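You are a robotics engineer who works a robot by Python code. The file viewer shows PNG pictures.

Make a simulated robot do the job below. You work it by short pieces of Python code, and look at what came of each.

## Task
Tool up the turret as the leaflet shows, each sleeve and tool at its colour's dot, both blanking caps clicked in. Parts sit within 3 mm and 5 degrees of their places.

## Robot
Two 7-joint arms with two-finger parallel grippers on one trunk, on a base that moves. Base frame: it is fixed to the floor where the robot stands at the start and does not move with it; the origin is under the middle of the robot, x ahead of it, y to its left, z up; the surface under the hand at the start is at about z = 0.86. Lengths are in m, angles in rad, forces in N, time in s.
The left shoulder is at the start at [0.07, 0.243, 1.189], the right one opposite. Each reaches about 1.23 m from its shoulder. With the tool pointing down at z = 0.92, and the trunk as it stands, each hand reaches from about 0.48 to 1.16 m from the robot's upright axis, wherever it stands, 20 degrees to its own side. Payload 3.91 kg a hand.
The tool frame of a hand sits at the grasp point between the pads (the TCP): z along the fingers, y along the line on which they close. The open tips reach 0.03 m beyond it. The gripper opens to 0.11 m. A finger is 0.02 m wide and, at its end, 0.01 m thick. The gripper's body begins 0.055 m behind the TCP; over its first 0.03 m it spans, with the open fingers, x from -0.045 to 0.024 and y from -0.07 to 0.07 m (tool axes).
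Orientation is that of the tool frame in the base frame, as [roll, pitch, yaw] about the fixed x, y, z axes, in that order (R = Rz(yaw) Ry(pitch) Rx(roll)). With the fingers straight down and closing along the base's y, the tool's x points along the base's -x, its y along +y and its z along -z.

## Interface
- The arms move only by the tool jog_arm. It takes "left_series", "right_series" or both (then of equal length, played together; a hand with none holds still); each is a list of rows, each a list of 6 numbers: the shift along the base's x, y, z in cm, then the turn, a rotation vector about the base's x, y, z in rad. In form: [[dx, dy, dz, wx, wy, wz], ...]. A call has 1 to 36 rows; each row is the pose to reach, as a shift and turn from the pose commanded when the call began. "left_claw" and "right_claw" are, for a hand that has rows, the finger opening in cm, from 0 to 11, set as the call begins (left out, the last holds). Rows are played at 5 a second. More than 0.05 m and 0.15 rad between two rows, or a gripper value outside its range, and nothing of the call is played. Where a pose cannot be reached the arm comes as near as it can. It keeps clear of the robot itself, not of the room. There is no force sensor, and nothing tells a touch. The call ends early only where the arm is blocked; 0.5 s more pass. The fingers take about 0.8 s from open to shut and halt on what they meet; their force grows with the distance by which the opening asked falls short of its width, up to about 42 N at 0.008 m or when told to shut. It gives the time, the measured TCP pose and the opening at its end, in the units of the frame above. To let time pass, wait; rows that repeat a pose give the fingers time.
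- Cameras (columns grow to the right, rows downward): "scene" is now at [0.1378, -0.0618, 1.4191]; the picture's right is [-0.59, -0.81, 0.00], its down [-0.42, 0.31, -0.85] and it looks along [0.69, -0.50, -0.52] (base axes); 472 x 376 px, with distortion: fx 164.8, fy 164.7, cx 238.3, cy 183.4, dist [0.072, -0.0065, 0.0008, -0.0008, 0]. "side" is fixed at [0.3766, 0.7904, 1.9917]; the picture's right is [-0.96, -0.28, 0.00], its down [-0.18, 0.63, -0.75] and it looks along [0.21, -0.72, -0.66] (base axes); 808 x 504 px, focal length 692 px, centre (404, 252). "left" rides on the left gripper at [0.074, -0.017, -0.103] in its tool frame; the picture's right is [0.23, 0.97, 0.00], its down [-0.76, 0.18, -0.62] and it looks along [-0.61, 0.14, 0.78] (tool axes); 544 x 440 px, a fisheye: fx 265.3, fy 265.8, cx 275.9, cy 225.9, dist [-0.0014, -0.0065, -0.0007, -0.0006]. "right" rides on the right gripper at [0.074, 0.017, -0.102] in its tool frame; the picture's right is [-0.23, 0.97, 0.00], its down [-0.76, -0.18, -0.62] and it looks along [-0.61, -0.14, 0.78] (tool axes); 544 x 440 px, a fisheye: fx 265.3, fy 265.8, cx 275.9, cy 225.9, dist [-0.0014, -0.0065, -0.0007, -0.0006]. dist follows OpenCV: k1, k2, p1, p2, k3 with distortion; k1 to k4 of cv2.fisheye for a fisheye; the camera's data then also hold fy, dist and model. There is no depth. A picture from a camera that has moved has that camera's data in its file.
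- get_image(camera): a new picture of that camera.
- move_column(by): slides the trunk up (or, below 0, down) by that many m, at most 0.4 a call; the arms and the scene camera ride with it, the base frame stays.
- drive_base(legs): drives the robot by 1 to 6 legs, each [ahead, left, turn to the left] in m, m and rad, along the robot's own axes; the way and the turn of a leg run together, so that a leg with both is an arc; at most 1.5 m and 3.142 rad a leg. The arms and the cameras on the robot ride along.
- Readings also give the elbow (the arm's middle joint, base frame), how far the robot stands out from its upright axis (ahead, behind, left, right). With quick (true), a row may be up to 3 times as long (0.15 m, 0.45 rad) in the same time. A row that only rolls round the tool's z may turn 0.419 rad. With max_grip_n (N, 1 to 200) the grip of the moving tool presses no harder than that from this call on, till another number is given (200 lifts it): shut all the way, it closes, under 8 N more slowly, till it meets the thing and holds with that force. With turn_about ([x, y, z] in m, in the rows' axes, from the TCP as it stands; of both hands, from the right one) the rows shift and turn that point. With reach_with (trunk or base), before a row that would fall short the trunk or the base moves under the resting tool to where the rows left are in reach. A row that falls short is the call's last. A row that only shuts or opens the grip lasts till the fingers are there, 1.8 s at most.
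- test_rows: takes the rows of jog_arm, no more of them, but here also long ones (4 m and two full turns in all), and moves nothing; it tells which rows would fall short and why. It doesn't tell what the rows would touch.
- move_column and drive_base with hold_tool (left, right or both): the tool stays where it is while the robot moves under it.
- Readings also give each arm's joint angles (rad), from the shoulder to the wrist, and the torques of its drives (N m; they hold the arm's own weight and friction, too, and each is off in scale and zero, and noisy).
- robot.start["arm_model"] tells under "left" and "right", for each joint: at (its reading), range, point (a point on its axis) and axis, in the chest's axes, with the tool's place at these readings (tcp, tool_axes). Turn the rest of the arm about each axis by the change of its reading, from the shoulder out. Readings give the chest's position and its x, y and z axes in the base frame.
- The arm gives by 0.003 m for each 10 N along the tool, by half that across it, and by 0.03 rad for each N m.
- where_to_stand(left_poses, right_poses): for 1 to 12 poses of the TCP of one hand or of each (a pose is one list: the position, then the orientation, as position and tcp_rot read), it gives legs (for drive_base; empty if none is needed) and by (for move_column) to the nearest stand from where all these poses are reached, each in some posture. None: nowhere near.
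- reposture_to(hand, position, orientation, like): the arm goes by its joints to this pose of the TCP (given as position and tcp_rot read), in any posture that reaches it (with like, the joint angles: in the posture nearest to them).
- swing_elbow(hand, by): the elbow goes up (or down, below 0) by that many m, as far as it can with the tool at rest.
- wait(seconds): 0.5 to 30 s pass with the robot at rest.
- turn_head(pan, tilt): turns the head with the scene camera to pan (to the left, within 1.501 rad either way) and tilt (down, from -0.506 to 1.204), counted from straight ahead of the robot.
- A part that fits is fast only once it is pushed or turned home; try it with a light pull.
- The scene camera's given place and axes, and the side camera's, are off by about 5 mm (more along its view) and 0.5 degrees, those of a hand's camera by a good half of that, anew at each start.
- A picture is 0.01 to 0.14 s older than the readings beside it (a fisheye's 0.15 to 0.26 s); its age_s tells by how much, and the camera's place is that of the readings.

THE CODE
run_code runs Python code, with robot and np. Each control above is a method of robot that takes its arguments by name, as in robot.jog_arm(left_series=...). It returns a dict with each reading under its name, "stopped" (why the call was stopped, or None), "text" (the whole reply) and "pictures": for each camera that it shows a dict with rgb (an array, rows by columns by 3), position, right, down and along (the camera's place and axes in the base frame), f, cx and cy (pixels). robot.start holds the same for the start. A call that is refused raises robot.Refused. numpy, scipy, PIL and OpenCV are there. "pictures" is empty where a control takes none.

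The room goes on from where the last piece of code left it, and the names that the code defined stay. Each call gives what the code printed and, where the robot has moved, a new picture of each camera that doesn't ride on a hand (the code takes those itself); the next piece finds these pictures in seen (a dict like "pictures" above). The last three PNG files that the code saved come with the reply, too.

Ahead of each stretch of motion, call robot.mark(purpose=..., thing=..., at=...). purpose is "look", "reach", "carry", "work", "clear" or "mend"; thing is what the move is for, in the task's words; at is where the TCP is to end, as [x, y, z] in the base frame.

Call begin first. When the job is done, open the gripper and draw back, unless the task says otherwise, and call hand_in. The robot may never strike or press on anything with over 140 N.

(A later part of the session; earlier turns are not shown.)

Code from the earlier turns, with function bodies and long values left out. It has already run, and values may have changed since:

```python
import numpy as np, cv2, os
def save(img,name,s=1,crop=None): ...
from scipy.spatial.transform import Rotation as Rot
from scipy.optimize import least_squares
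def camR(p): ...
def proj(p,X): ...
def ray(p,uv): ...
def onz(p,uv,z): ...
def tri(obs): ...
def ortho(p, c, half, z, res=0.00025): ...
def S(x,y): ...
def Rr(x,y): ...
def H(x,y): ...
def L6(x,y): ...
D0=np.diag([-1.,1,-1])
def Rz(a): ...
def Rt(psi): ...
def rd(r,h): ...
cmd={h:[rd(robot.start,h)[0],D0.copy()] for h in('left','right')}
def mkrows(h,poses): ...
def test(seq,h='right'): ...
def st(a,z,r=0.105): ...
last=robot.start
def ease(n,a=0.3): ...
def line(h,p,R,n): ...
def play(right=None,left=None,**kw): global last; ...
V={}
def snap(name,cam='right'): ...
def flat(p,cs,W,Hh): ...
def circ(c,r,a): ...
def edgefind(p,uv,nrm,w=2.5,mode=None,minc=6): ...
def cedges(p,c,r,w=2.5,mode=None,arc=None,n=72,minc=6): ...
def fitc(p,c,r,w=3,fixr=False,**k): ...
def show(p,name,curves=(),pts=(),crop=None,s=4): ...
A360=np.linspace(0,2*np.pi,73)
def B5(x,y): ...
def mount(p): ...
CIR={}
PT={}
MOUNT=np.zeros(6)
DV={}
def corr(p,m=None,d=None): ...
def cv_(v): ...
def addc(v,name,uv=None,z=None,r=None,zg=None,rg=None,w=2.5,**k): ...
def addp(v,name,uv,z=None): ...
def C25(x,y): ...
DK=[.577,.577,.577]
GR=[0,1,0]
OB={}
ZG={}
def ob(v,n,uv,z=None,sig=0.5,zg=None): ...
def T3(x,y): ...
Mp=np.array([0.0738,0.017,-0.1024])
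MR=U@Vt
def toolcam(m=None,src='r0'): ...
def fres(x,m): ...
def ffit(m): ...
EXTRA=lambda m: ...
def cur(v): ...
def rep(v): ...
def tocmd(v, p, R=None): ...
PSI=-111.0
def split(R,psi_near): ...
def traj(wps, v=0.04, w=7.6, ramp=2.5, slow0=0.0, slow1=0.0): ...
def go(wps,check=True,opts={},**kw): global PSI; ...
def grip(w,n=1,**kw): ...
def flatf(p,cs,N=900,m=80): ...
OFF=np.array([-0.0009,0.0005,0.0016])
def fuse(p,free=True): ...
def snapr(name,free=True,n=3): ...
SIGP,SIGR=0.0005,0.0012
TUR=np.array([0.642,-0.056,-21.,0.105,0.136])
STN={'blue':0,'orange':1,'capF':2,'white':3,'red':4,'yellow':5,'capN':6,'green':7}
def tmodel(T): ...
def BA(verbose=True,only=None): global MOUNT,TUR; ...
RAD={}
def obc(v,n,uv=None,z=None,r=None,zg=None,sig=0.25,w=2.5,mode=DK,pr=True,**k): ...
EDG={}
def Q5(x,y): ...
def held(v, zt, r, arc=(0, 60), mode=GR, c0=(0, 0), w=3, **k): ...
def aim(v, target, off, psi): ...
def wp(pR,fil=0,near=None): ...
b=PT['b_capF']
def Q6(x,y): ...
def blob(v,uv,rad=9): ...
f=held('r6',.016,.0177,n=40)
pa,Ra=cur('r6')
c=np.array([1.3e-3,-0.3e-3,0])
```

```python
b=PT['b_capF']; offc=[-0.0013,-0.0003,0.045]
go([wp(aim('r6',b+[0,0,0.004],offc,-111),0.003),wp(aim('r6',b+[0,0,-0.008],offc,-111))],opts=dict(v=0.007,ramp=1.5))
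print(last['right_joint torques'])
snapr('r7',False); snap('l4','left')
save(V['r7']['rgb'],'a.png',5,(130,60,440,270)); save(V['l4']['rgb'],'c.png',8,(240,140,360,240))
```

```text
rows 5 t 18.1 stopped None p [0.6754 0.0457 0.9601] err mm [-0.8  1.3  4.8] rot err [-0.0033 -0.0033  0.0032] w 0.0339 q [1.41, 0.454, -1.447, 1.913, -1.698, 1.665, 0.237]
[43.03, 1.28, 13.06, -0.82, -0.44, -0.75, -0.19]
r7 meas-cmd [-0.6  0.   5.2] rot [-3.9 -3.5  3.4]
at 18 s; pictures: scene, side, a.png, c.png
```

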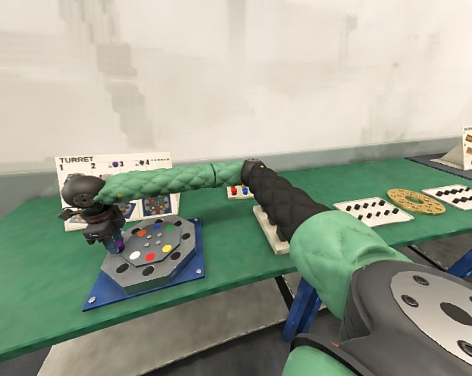

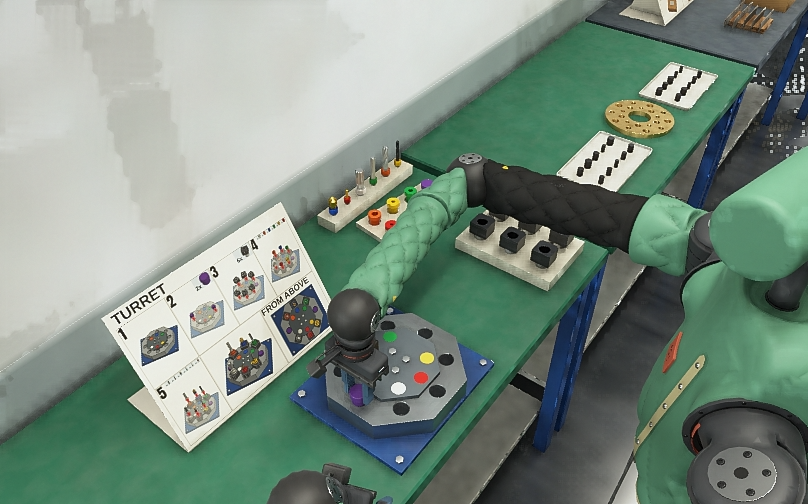

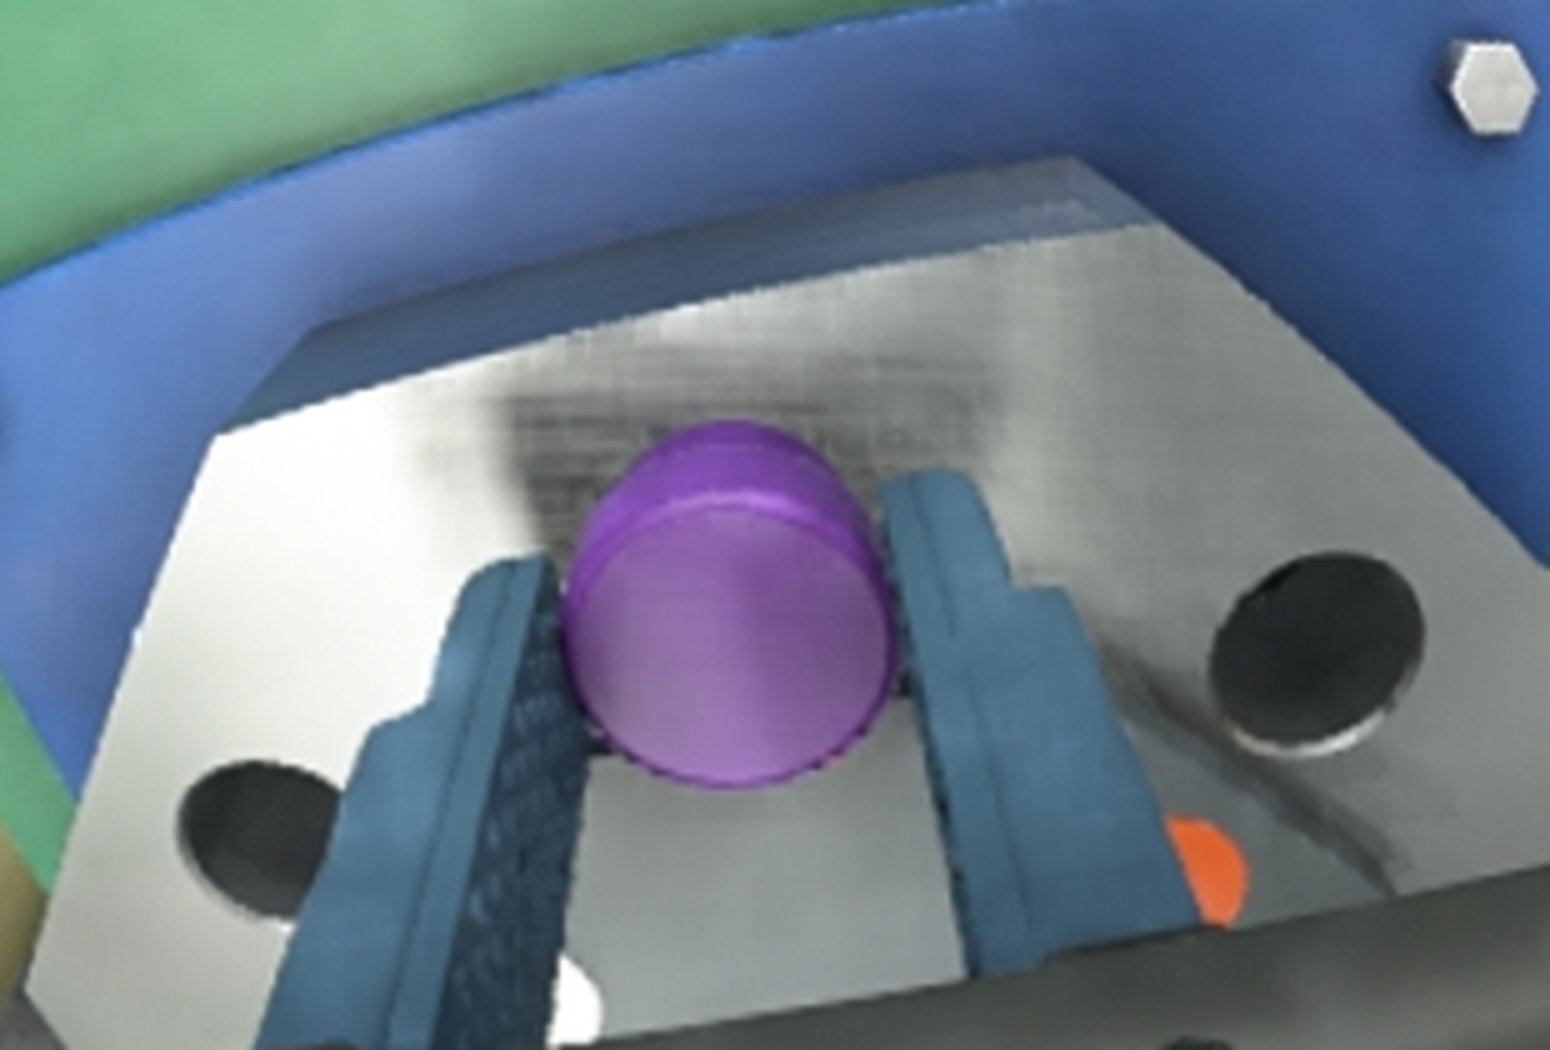

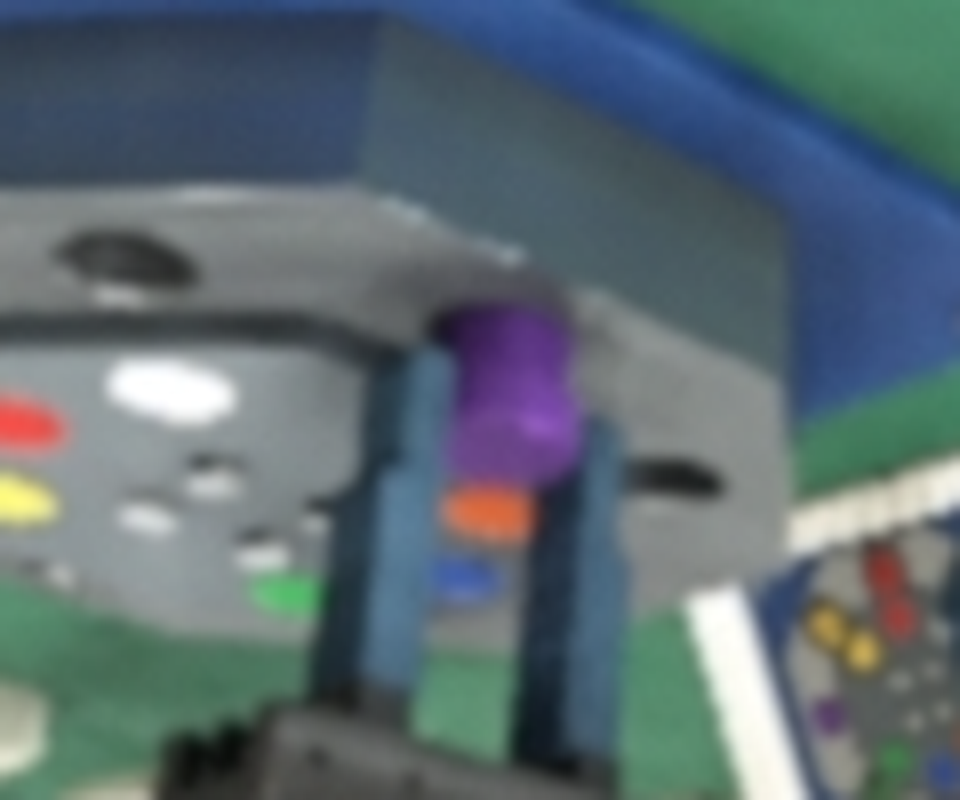

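```python
obc('r7','b_orange',sig=.4); obc('r7','b_white',sig=.4)
for n,uv in{'o1':(1160,220),'o2':(215,436),'o3':(25,990)}.items(): ob('r7',n,Q6(*uv))
ob('r7','bolt1',blob('r7',Q6(1492,88),13),sig=.3)
BA(only=['r5','r6','r7'])
f=held('r7',.016,.0177,n=40); print(f['t'],f['r'])
pa,Ra=cur('r7'); print('bore in tool',Ra.T@(PT['b_capF']-pa),pa)
b=PT['b_capF']
tm=[circ(PT['b_'+n],.0158,A360) for n in STN]+[np.array([PT['o%d'%(i%8)]*(1-u)+PT['o%d'%((i+1)%8)]*u for i in range(8) for u in np.linspace(0,1,20)])]
show(cv_('r7'),'a.png',curves=tm,crop=(130,60,440,270),s=5)
save(V['r7']['rgb'],'b.png',10,(230,120,330,230))
def avg(cam,n=5):
    ps=[robot.get_image(camera=cam)['pictures'][cam] for i in range(n)]; p=dict(ps[0]); p['rgb']=np.round(np.mean([q['rgb'] for q in ps],0)).astype(np.uint8); return p
l4=avg('left'); sd=avg('side')
save(np.hstack([show(V['l2'],None,crop=(285,165,320,205),s=14),show(l4,None,crop=(285,165,320,205),s=14),show(sd,None,crop=(340,375,375,415),s=14)]),'c.png')
```

```text
r7 b_orange [ 0.732  -0.0111  0.9199] d [-1.2  0.9] r 15.03 rms 0.19 n 53
r7 b_white [0.5952 0.0426 0.9199] d [-0.1  1.2] r 14.85 rms 0.16 n 33
r5 n 10 rms 0.28 dv [-0.7  0.7 -0.4  0.6  0.2 -0.5] []
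r6 n 8 rms 0.35 dv [ 0.3 -0.5  0.2 -0.6 -0.4  0. ] []
r7 n 6 rms 0.24 dv [ 0.4 -0.2  0.2 -0.3 -0.1  0.4] []
mount [ 0.3   5.22  4.21  1.65 -0.34  0.65] cost 76.1 dof 112 fingers [ 0.8  9.3  0.1 25.1  0.6]
z {'bolt': 0.8825, 'cap': 0.8956, 'face': 0.9195, 'hr': 0.8934, 'ht': 0.9394, 'sl': 0.9047, 'sr': 0.8765, 'tr': 0.8926} TUR [  0.6372  -0.0543 -21.1775   0.1047   0.135 ]
[-0.0015 -0.0004  0.016 ] 0.01758403536849831
bore in tool [-0.0011 -0.0009  0.0413] [0.6761 0.0441 0.9608]
at 18 s; pictures: a.png, b.png, c.png
```

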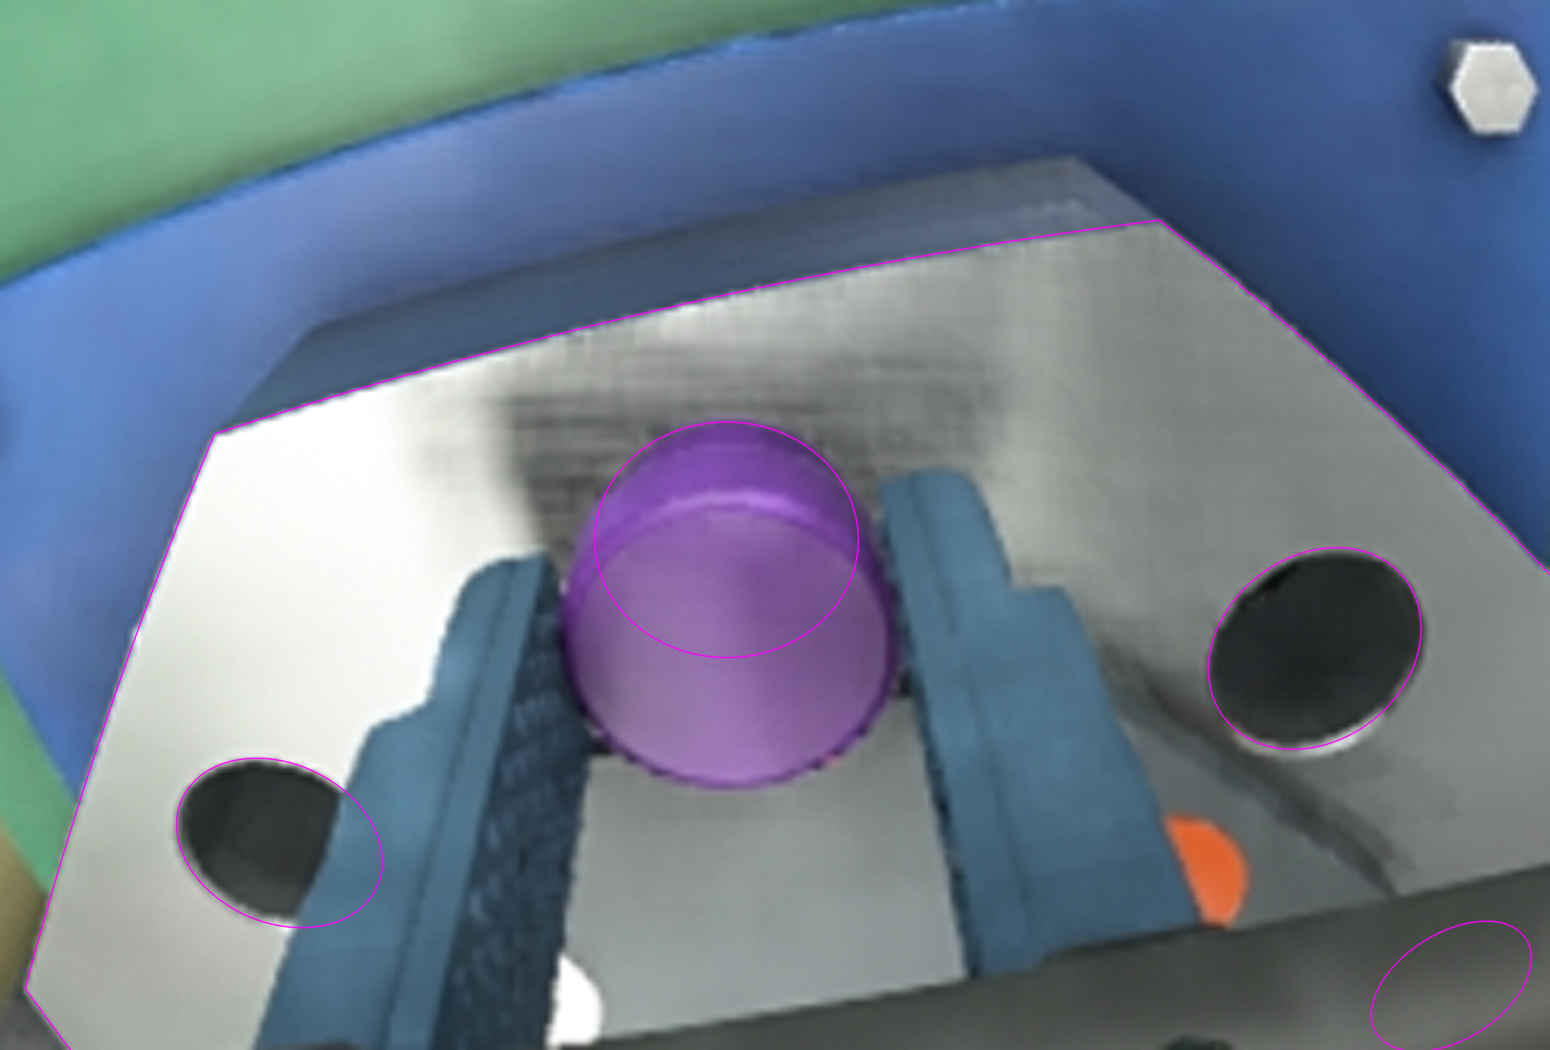

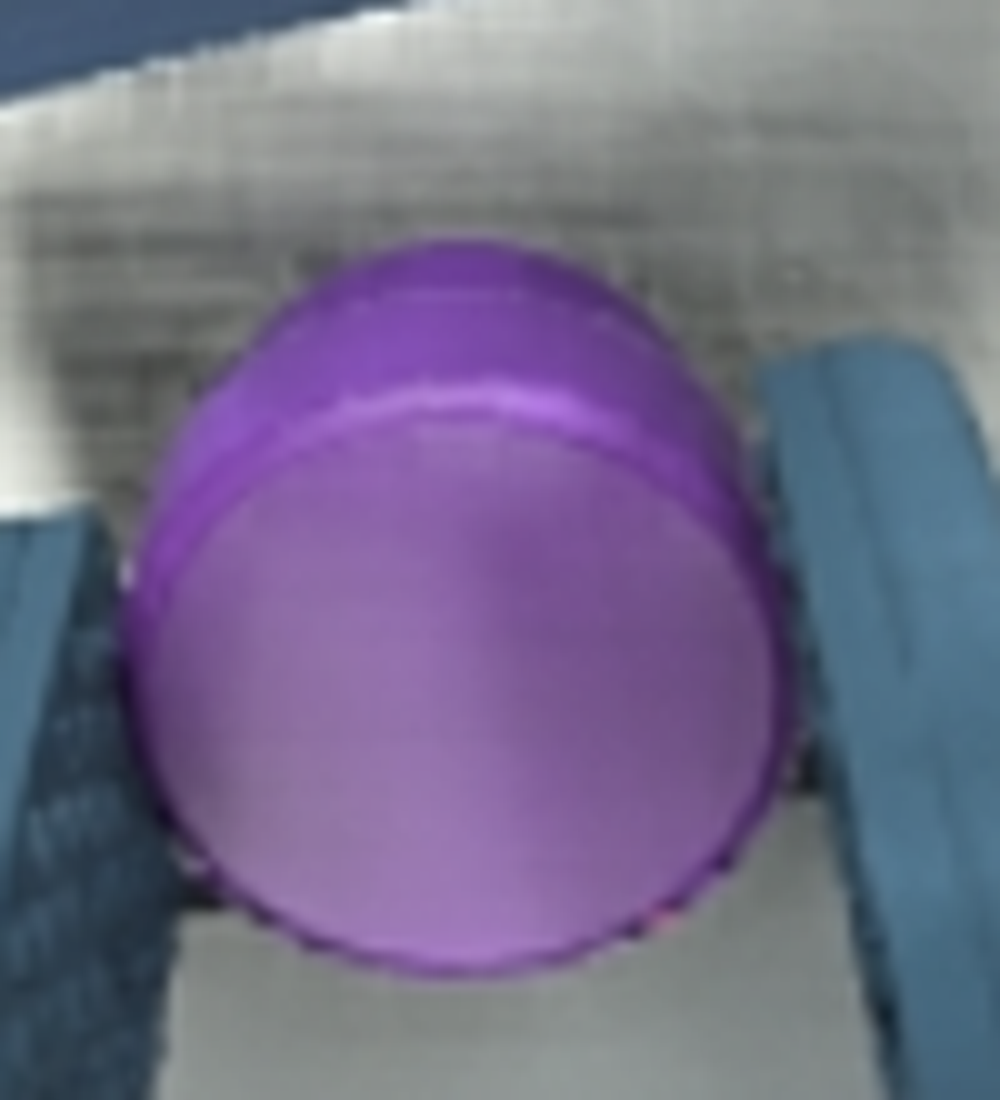

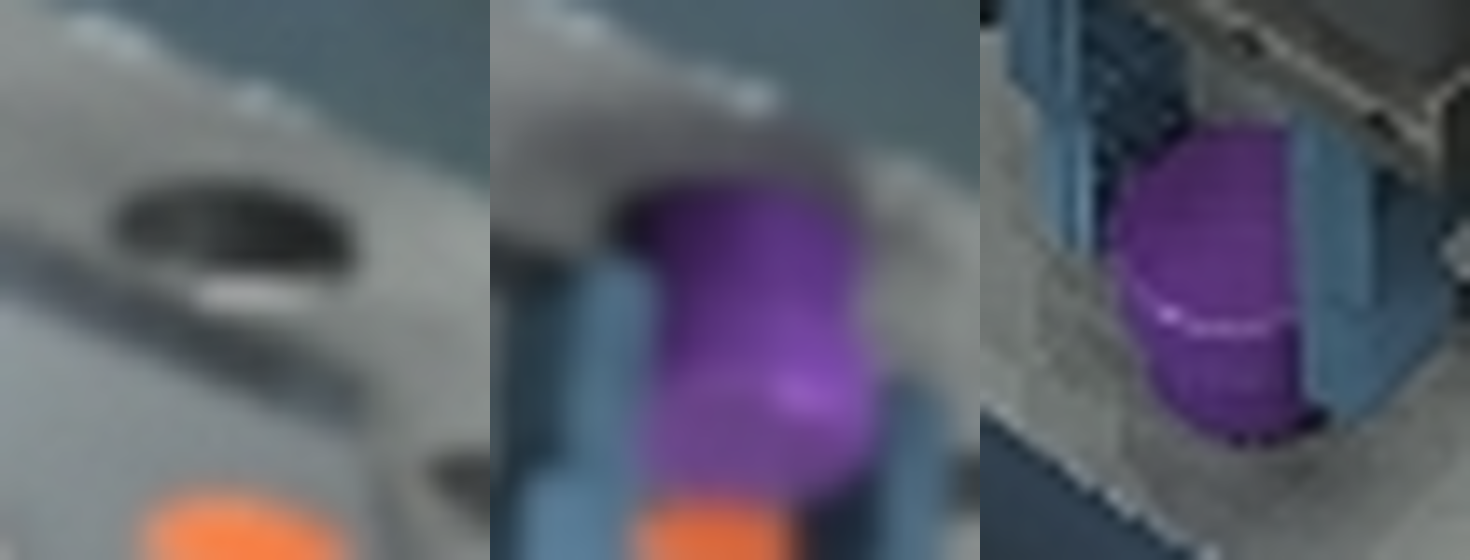

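```python
for zb in(.040,.0415,.043):
    f=held('r6',zb,.015,arc=(180,55),mode=[-.3,.3,-.9],n=50,c0=(-.0005,-.0003),w=3); print(zb,f['t'],f['r'],f['rms'],f['n'])
f=held('r6',.0415,.015,arc=(180,55),mode=[-.3,.3,-.9],n=50,c0=(-.0005,-.0003),w=3)
for v in('r5','r6'):
    g=fitc(cv_(v),PT['b_capF'],.0158,mode=DK,arc=(180,95 if v=='r6' else 130)); pa,Ra=cur('r7'); print(v,g['c'],g['r'],g['rms'],Ra.T@(g['c']-pa))
save(np.hstack([show(V['r6'],None,pts=[f['e'],g['e']],crop=(240,125,310,175),s=10),show(V['r5'],None,crop=(240,110,310,160),s=10)]),'a.png')
save(np.hstack([ortho(cv_(v),PT[n],.022,PT[n][2],0.0001) for v,n in(('r5','b_capF'),('r5','b_orange'),('r7','b_orange'))]),'b.png')
```

```text
0.04 [0.0005 0.0002 0.04  ] 0.014755490858750196 0.1292622407591044 34
0.0415 [-0.0003  0.      0.0415] 0.014952545901333283 0.11653700348617686 33
0.043 [-0.0009 -0.0001  0.043 ] 0.015066855339965855 0.11944473610157619 33
r5 [0.675  0.043  0.9195] 0.01600151460503734 0.15680513709406976 [-0.0015 -0.0007  0.0413]
r6 [0.675  0.043  0.9195] 0.01614507438804265 0.1384830882670378 [-0.0014 -0.0007  0.0413]
at 18 s; pictures: a.png, b.png
```

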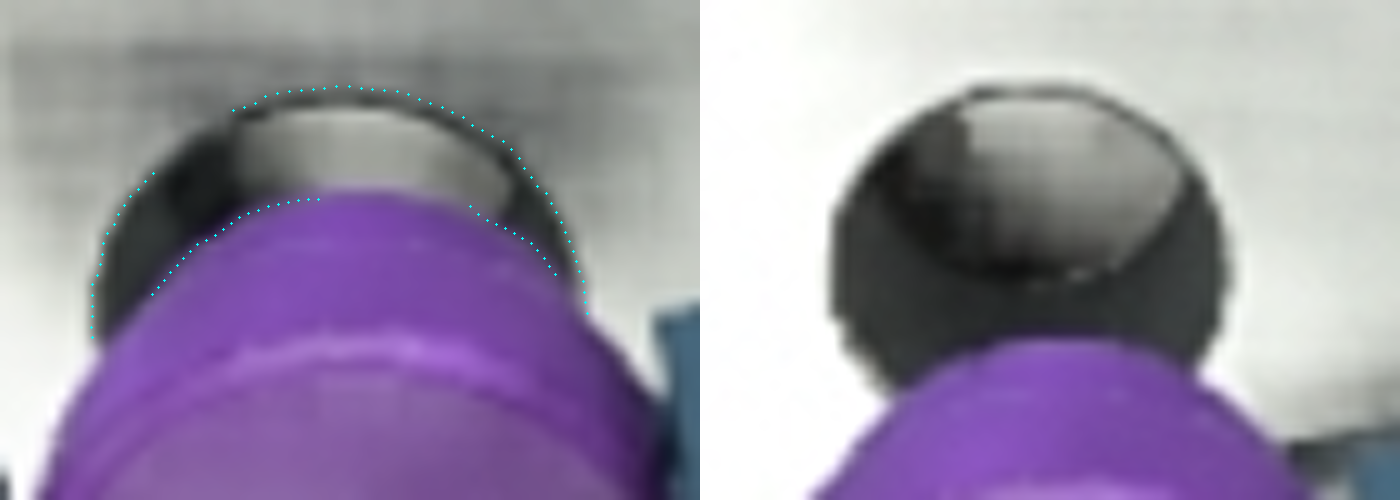

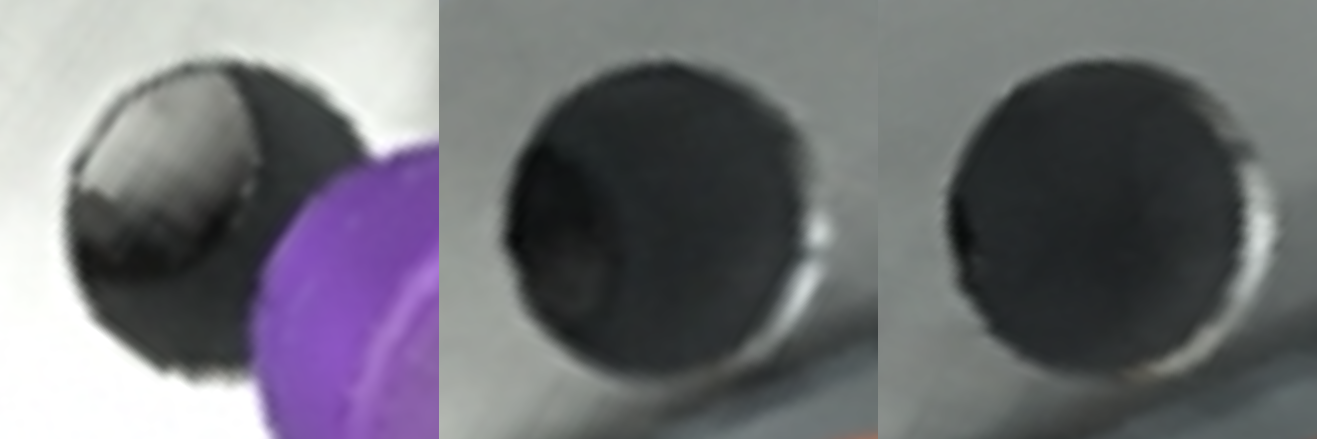

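```python
robot.mark(purpose='mend',thing='blanking cap 1 (centre it on the bore)',at=[0.675,0.043,0.953])
pa,Ra=cur('r7'); d=Ra@np.array([-0.0014,-0.0008,0]); d[2]=0
p0,R0=cmd['right']
play(right=[(p0+d*0.5+[0,0,.004],R0),(p0+d+[0,0,.004],R0),(p0+d+[0,0,.001],R0),(p0+d+[0,0,-.003],R0)])
print(last['right_joint torques'])
snapr('r8',False)
save(V['r8']['rgb'],'a.png',5,(130,60,440,270)); save(avg('left')['rgb'],'c.png',8,(240,140,360,240))
```

```text
t 19.3 stopped None p [0.6758 0.0443 0.9527] err mm [0.8 1.  0.4] rot err [-0.0024  0.0073  0.0042] w 0.0339 q [1.401, 0.456, -1.45, 1.913, -1.698, 1.66, 0.236]
[49.17, 2.06, 17.52, 0.81, -0.17, -0.23, -0.15]
r8 meas-cmd [0.5 0.3 0.4] rot [-1.8  6.9  4.7]
at 19 s; pictures: scene, side, a.png, c.png
```

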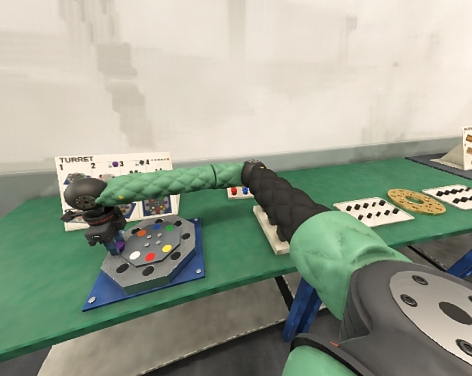

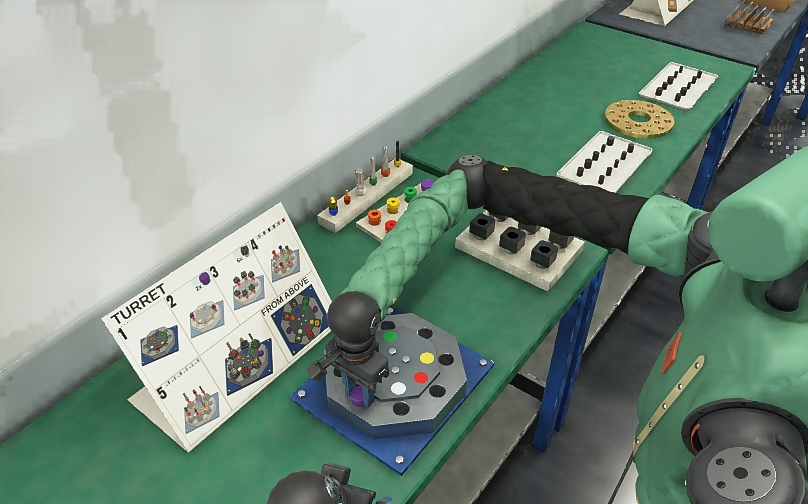

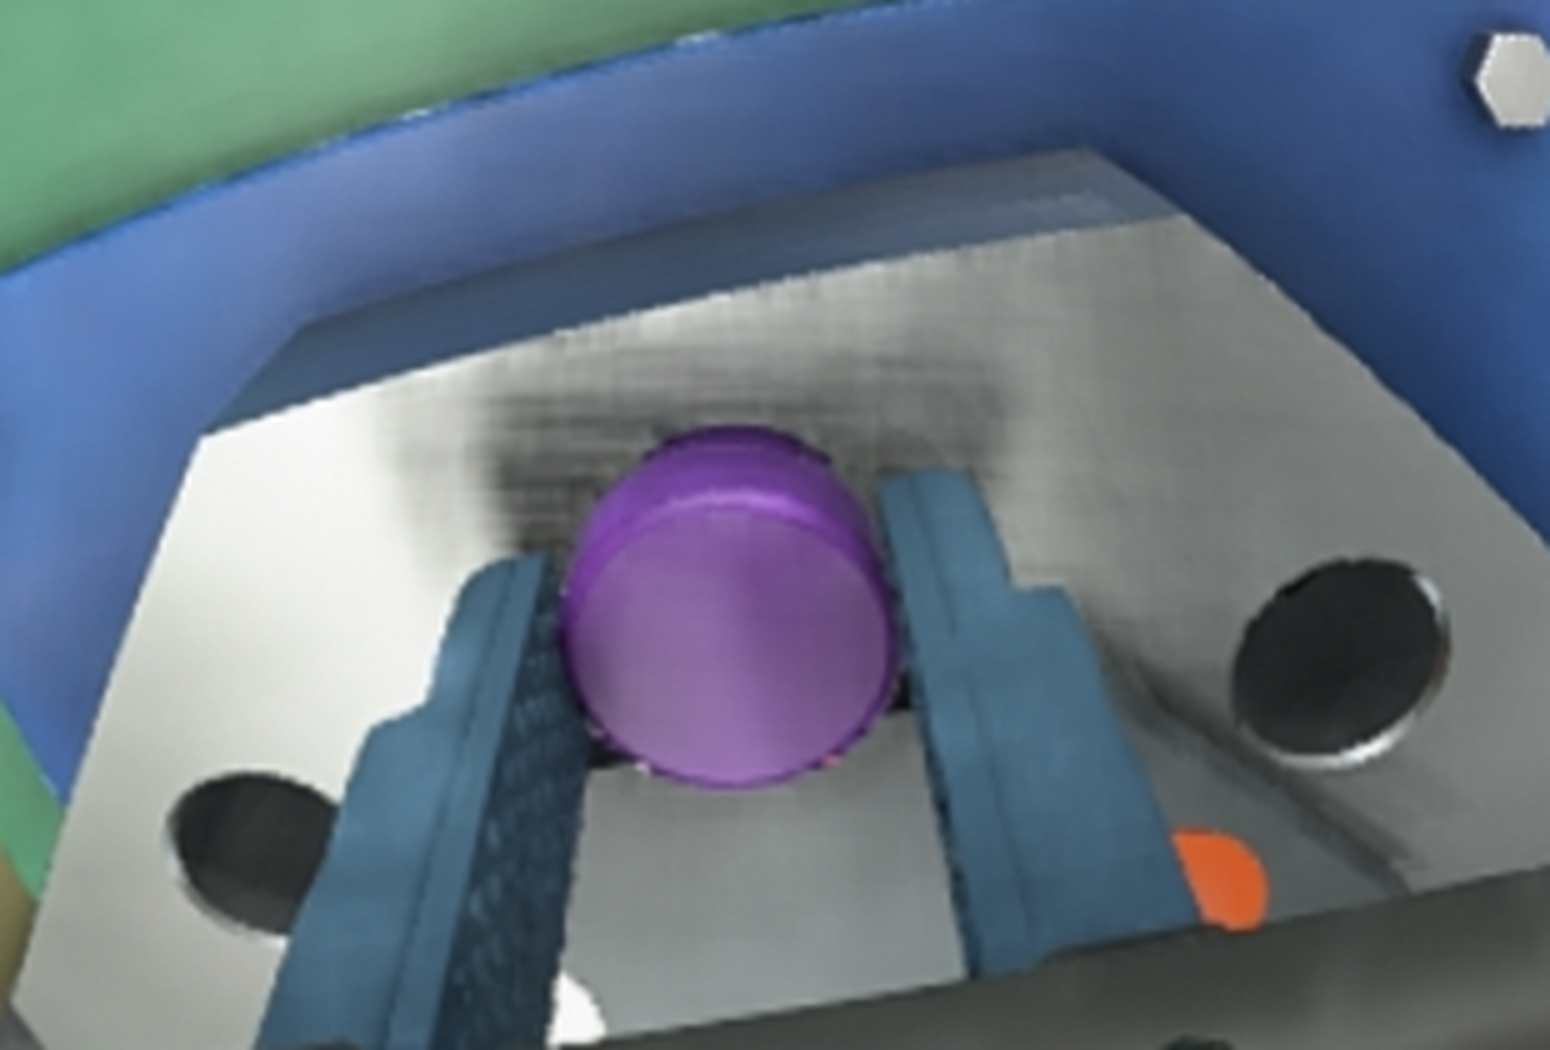

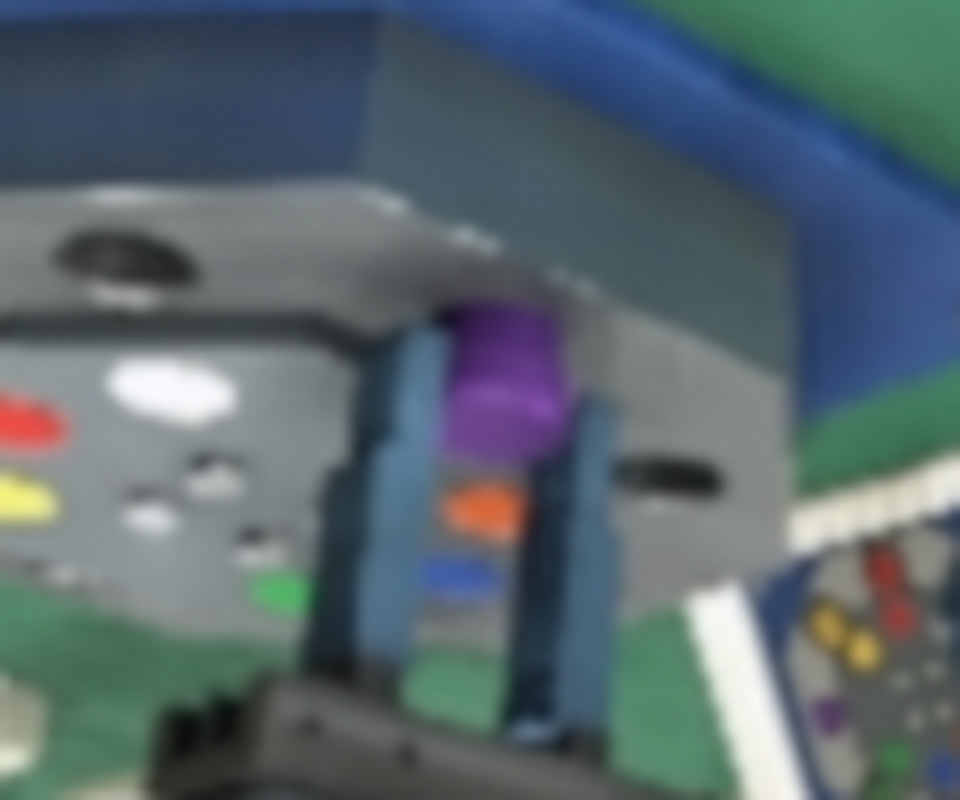

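```python
robot.mark(purpose='work',thing='blanking cap 1: press home',at=[0.675,0.043,0.946])
p0,R0=cmd['right']; d=np.array([0.0007,0,0])
play(right=[(p0+d+[0,0,-z],R0) for z in(.004,.008,.012,.016)])
print(last['right_joint torques'])
snapr('r9',False)
save(V['r9']['rgb'],'a.png',5,(130,60,440,270)); save(avg('left')['rgb'],'c.png',8,(240,140,360,240))
for zt in(.0125,.0142): f=held('r9',zt,.0175,n=40); print(f['t'],f['r'])
```

```text
t 20.3 stopped None p [0.6749 0.0438 0.9463] err mm [-0.8  0.5 10. ] rot err [-0.0005  0.0012  0.0042] w 0.0339 q [1.395, 0.456, -1.457, 1.909, -1.714, 1.653, 0.232]
[36.31, 2.2, 6.7, -1.44, -0.87, -0.54, -0.02]
r9 meas-cmd [-0.6 -0.1 10.9] rot [-1.7  0.5  4.8]
[-0.0002 -0.0003  0.0125] 0.016459130559166715
[-0.0002 -0.0003  0.0142] 0.017640285071731265
at 20 s; pictures: scene, side, a.png, c.png
```

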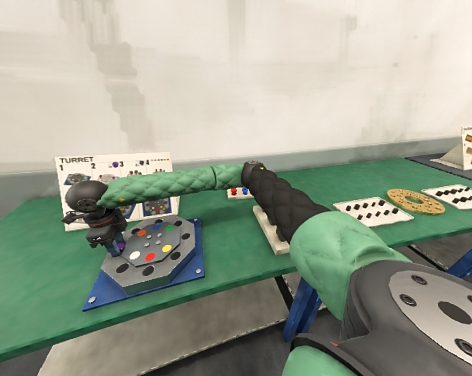

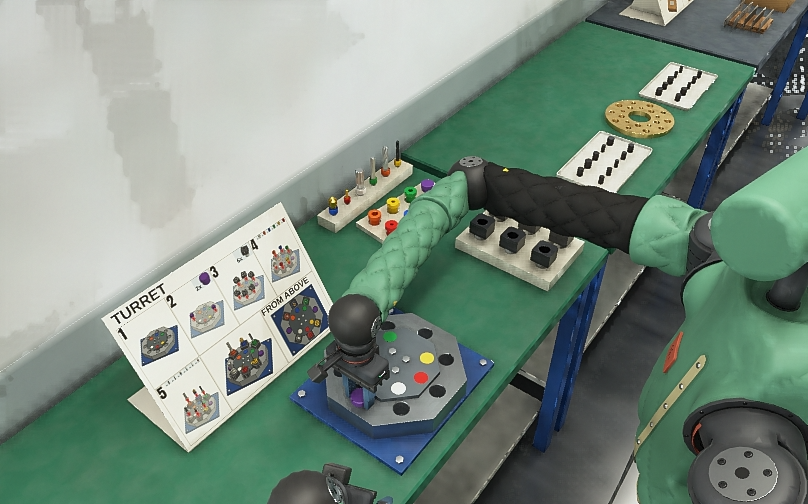

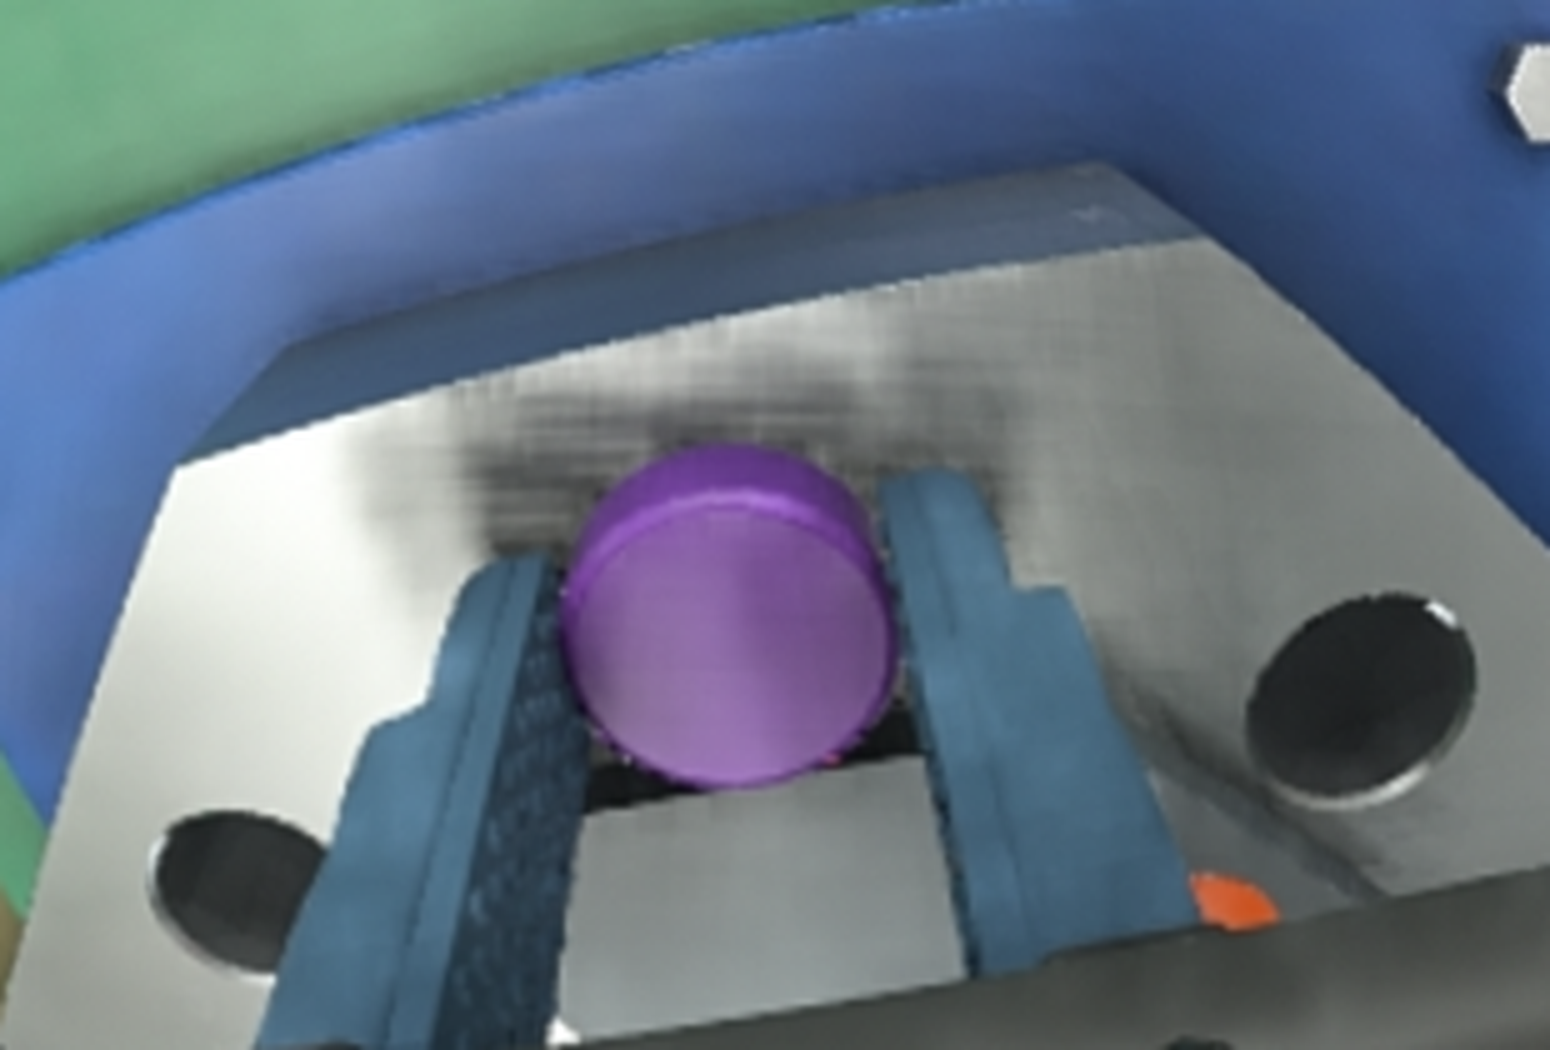

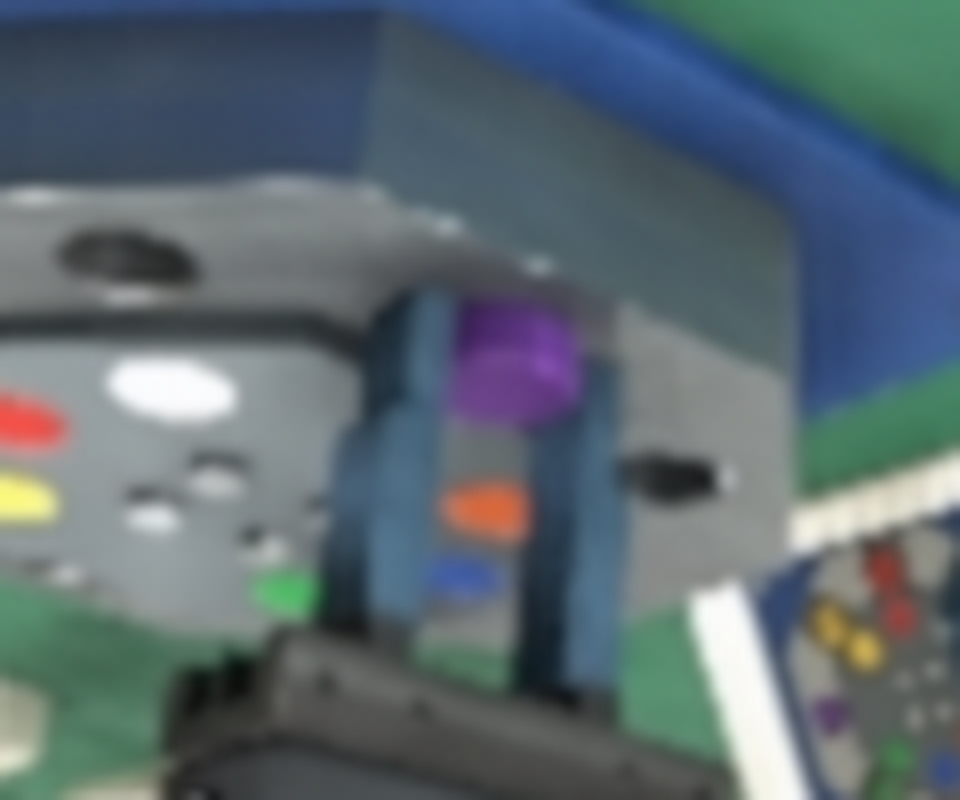

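```python
robot.mark(purpose='work',thing='blanking cap 1: light pull to check the click',at=[0.675,0.043,0.952])
p0,R0=cmd['right']
play(right=[(p0+[0,0,.005],R0),(p0+[0,0,.009],R0)])
snapr('r10',False)
p0,R0=cmd['right']
play(right=[(p0,R0)]*2+[(p0+[0,0,z],R0) for z in(.002,.004,.006)],right_claw=0,max_grip_n=3)
print(last['right_joint torques'])
snapr('r11',False)
for v in('r10','r11'):
    f=held(v,.0142,.0175,n=40,w=5); print(f['t'],f['r'])
save(np.hstack([show(V[v],None,crop=(200,120,350,240),s=5) for v in('r10','r11')]),'a.png'); save(avg('left')['rgb'],'c.png',8,(240,140,360,240))
```

```text
t 21.0 stopped None p [0.6753 0.0439 0.9465] err mm [-0.4  0.6  1.2] rot err [-0.0039  0.0035  0.0012] w 0.0339 q [1.396, 0.456, -1.454, 1.909, -1.707, 1.656, 0.234]
r10 meas-cmd [-0.6  0.   2.2] rot [-3.1  4.8  2. ]
t 22.3 stopped None p [0.6753 0.0447 0.9523] err mm [-0.4  1.4  1. ] rot err [-0.0055  0.002   0.0042] w 0.0348 q [1.401, 0.456, -1.45, 1.913, -1.705, 1.66, 0.236]
[48.89, 1.63, 17.74, 0.46, -0.39, -0.1, -0.29]
r11 meas-cmd [-0.5  0.7  2. ] rot [-5.1  1.3  4.2]
[-0.0017 -0.0003  0.0142] 0.016769184500304526
[ 0.0102 -0.0001  0.0142] 0.027992582238854723
at 22 s; pictures: scene, side, a.png, c.png
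```

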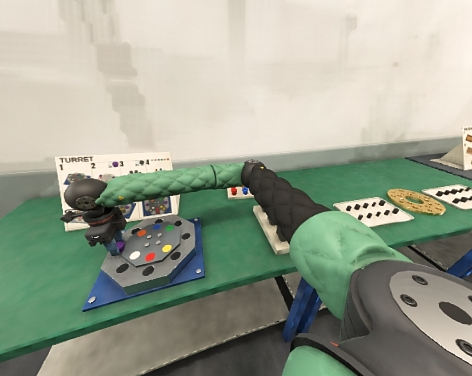

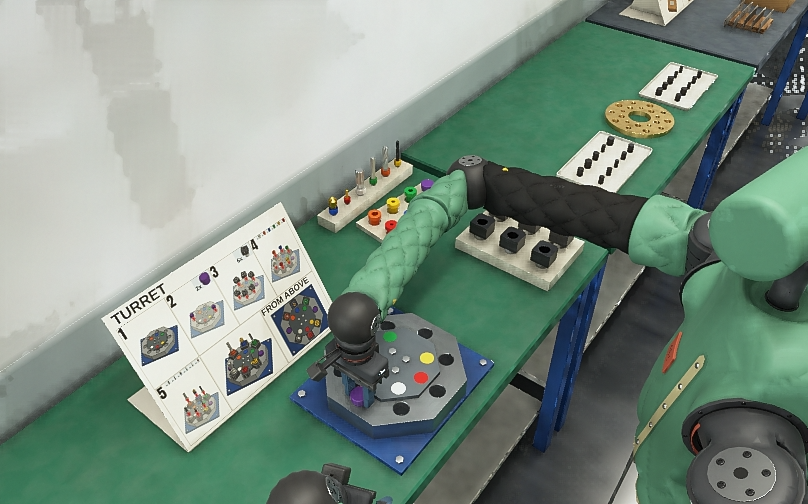

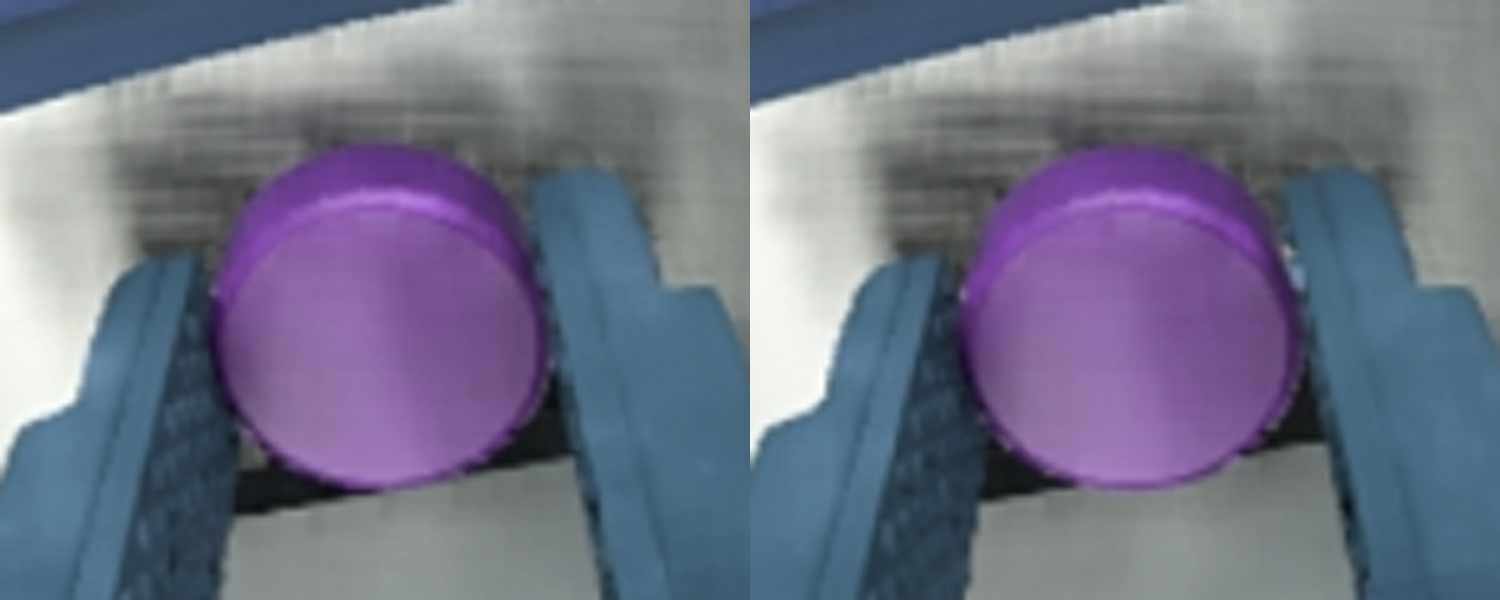

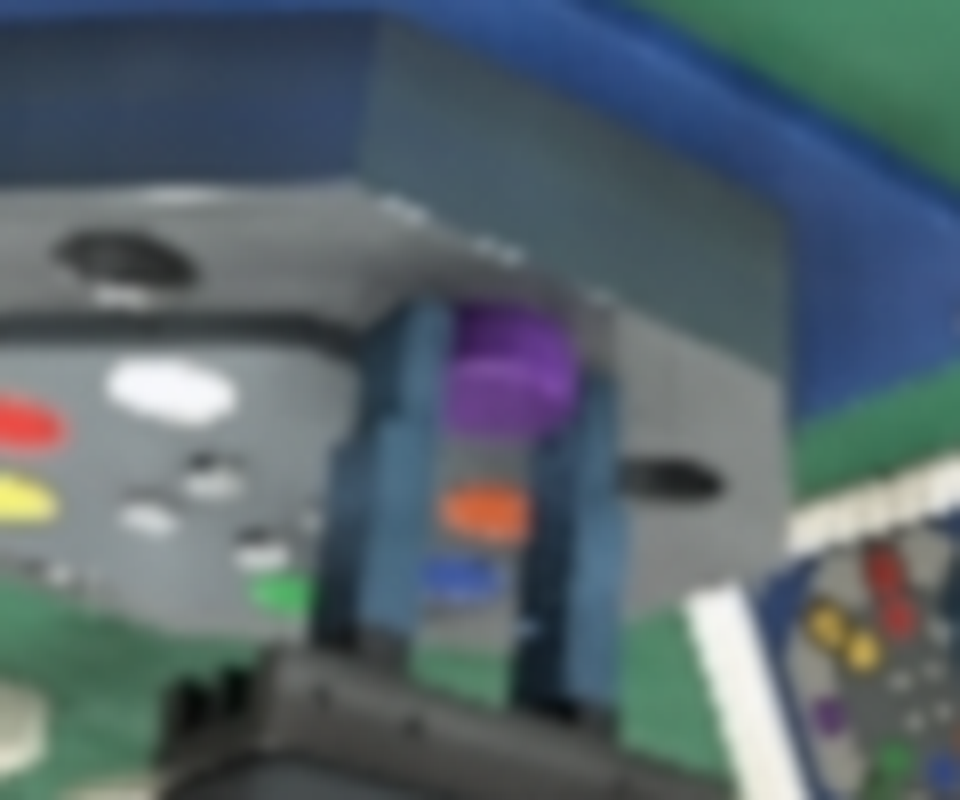

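```python
a=snapr('r11b',False); print(a['age_s'],np.abs(a['rgb'].astype(float)-V['r11']['rgb']).mean())
last=robot.wait(seconds=0.5); print(last['time_s'],last['right_position'],last['right_width'])
a=snapr('r12',False); print(a['age_s'],np.abs(a['rgb'].astype(float)-V['r11']['rgb']).mean())
save(np.hstack([show(V[v],None,crop=(220,120,330,240),s=5) for v in('r10','r11b','r12')]),'a.png'); save(avg('left')['rgb'],'c.png',8,(240,140,360,240))
```

```text
r11b meas-cmd [-0.5  0.7  2. ] rot [-5.1  1.3  4.2]
0.248 2.2175927473262034
22.8 [0.6753, 0.0447, 0.9524] 0.0348
r12 meas-cmd [-0.5  0.7  2. ] rot [-5.1  1.4  4.2]
0.227 5.60432820855615
at 23 s; pictures: scene, side, a.png, c.png
```

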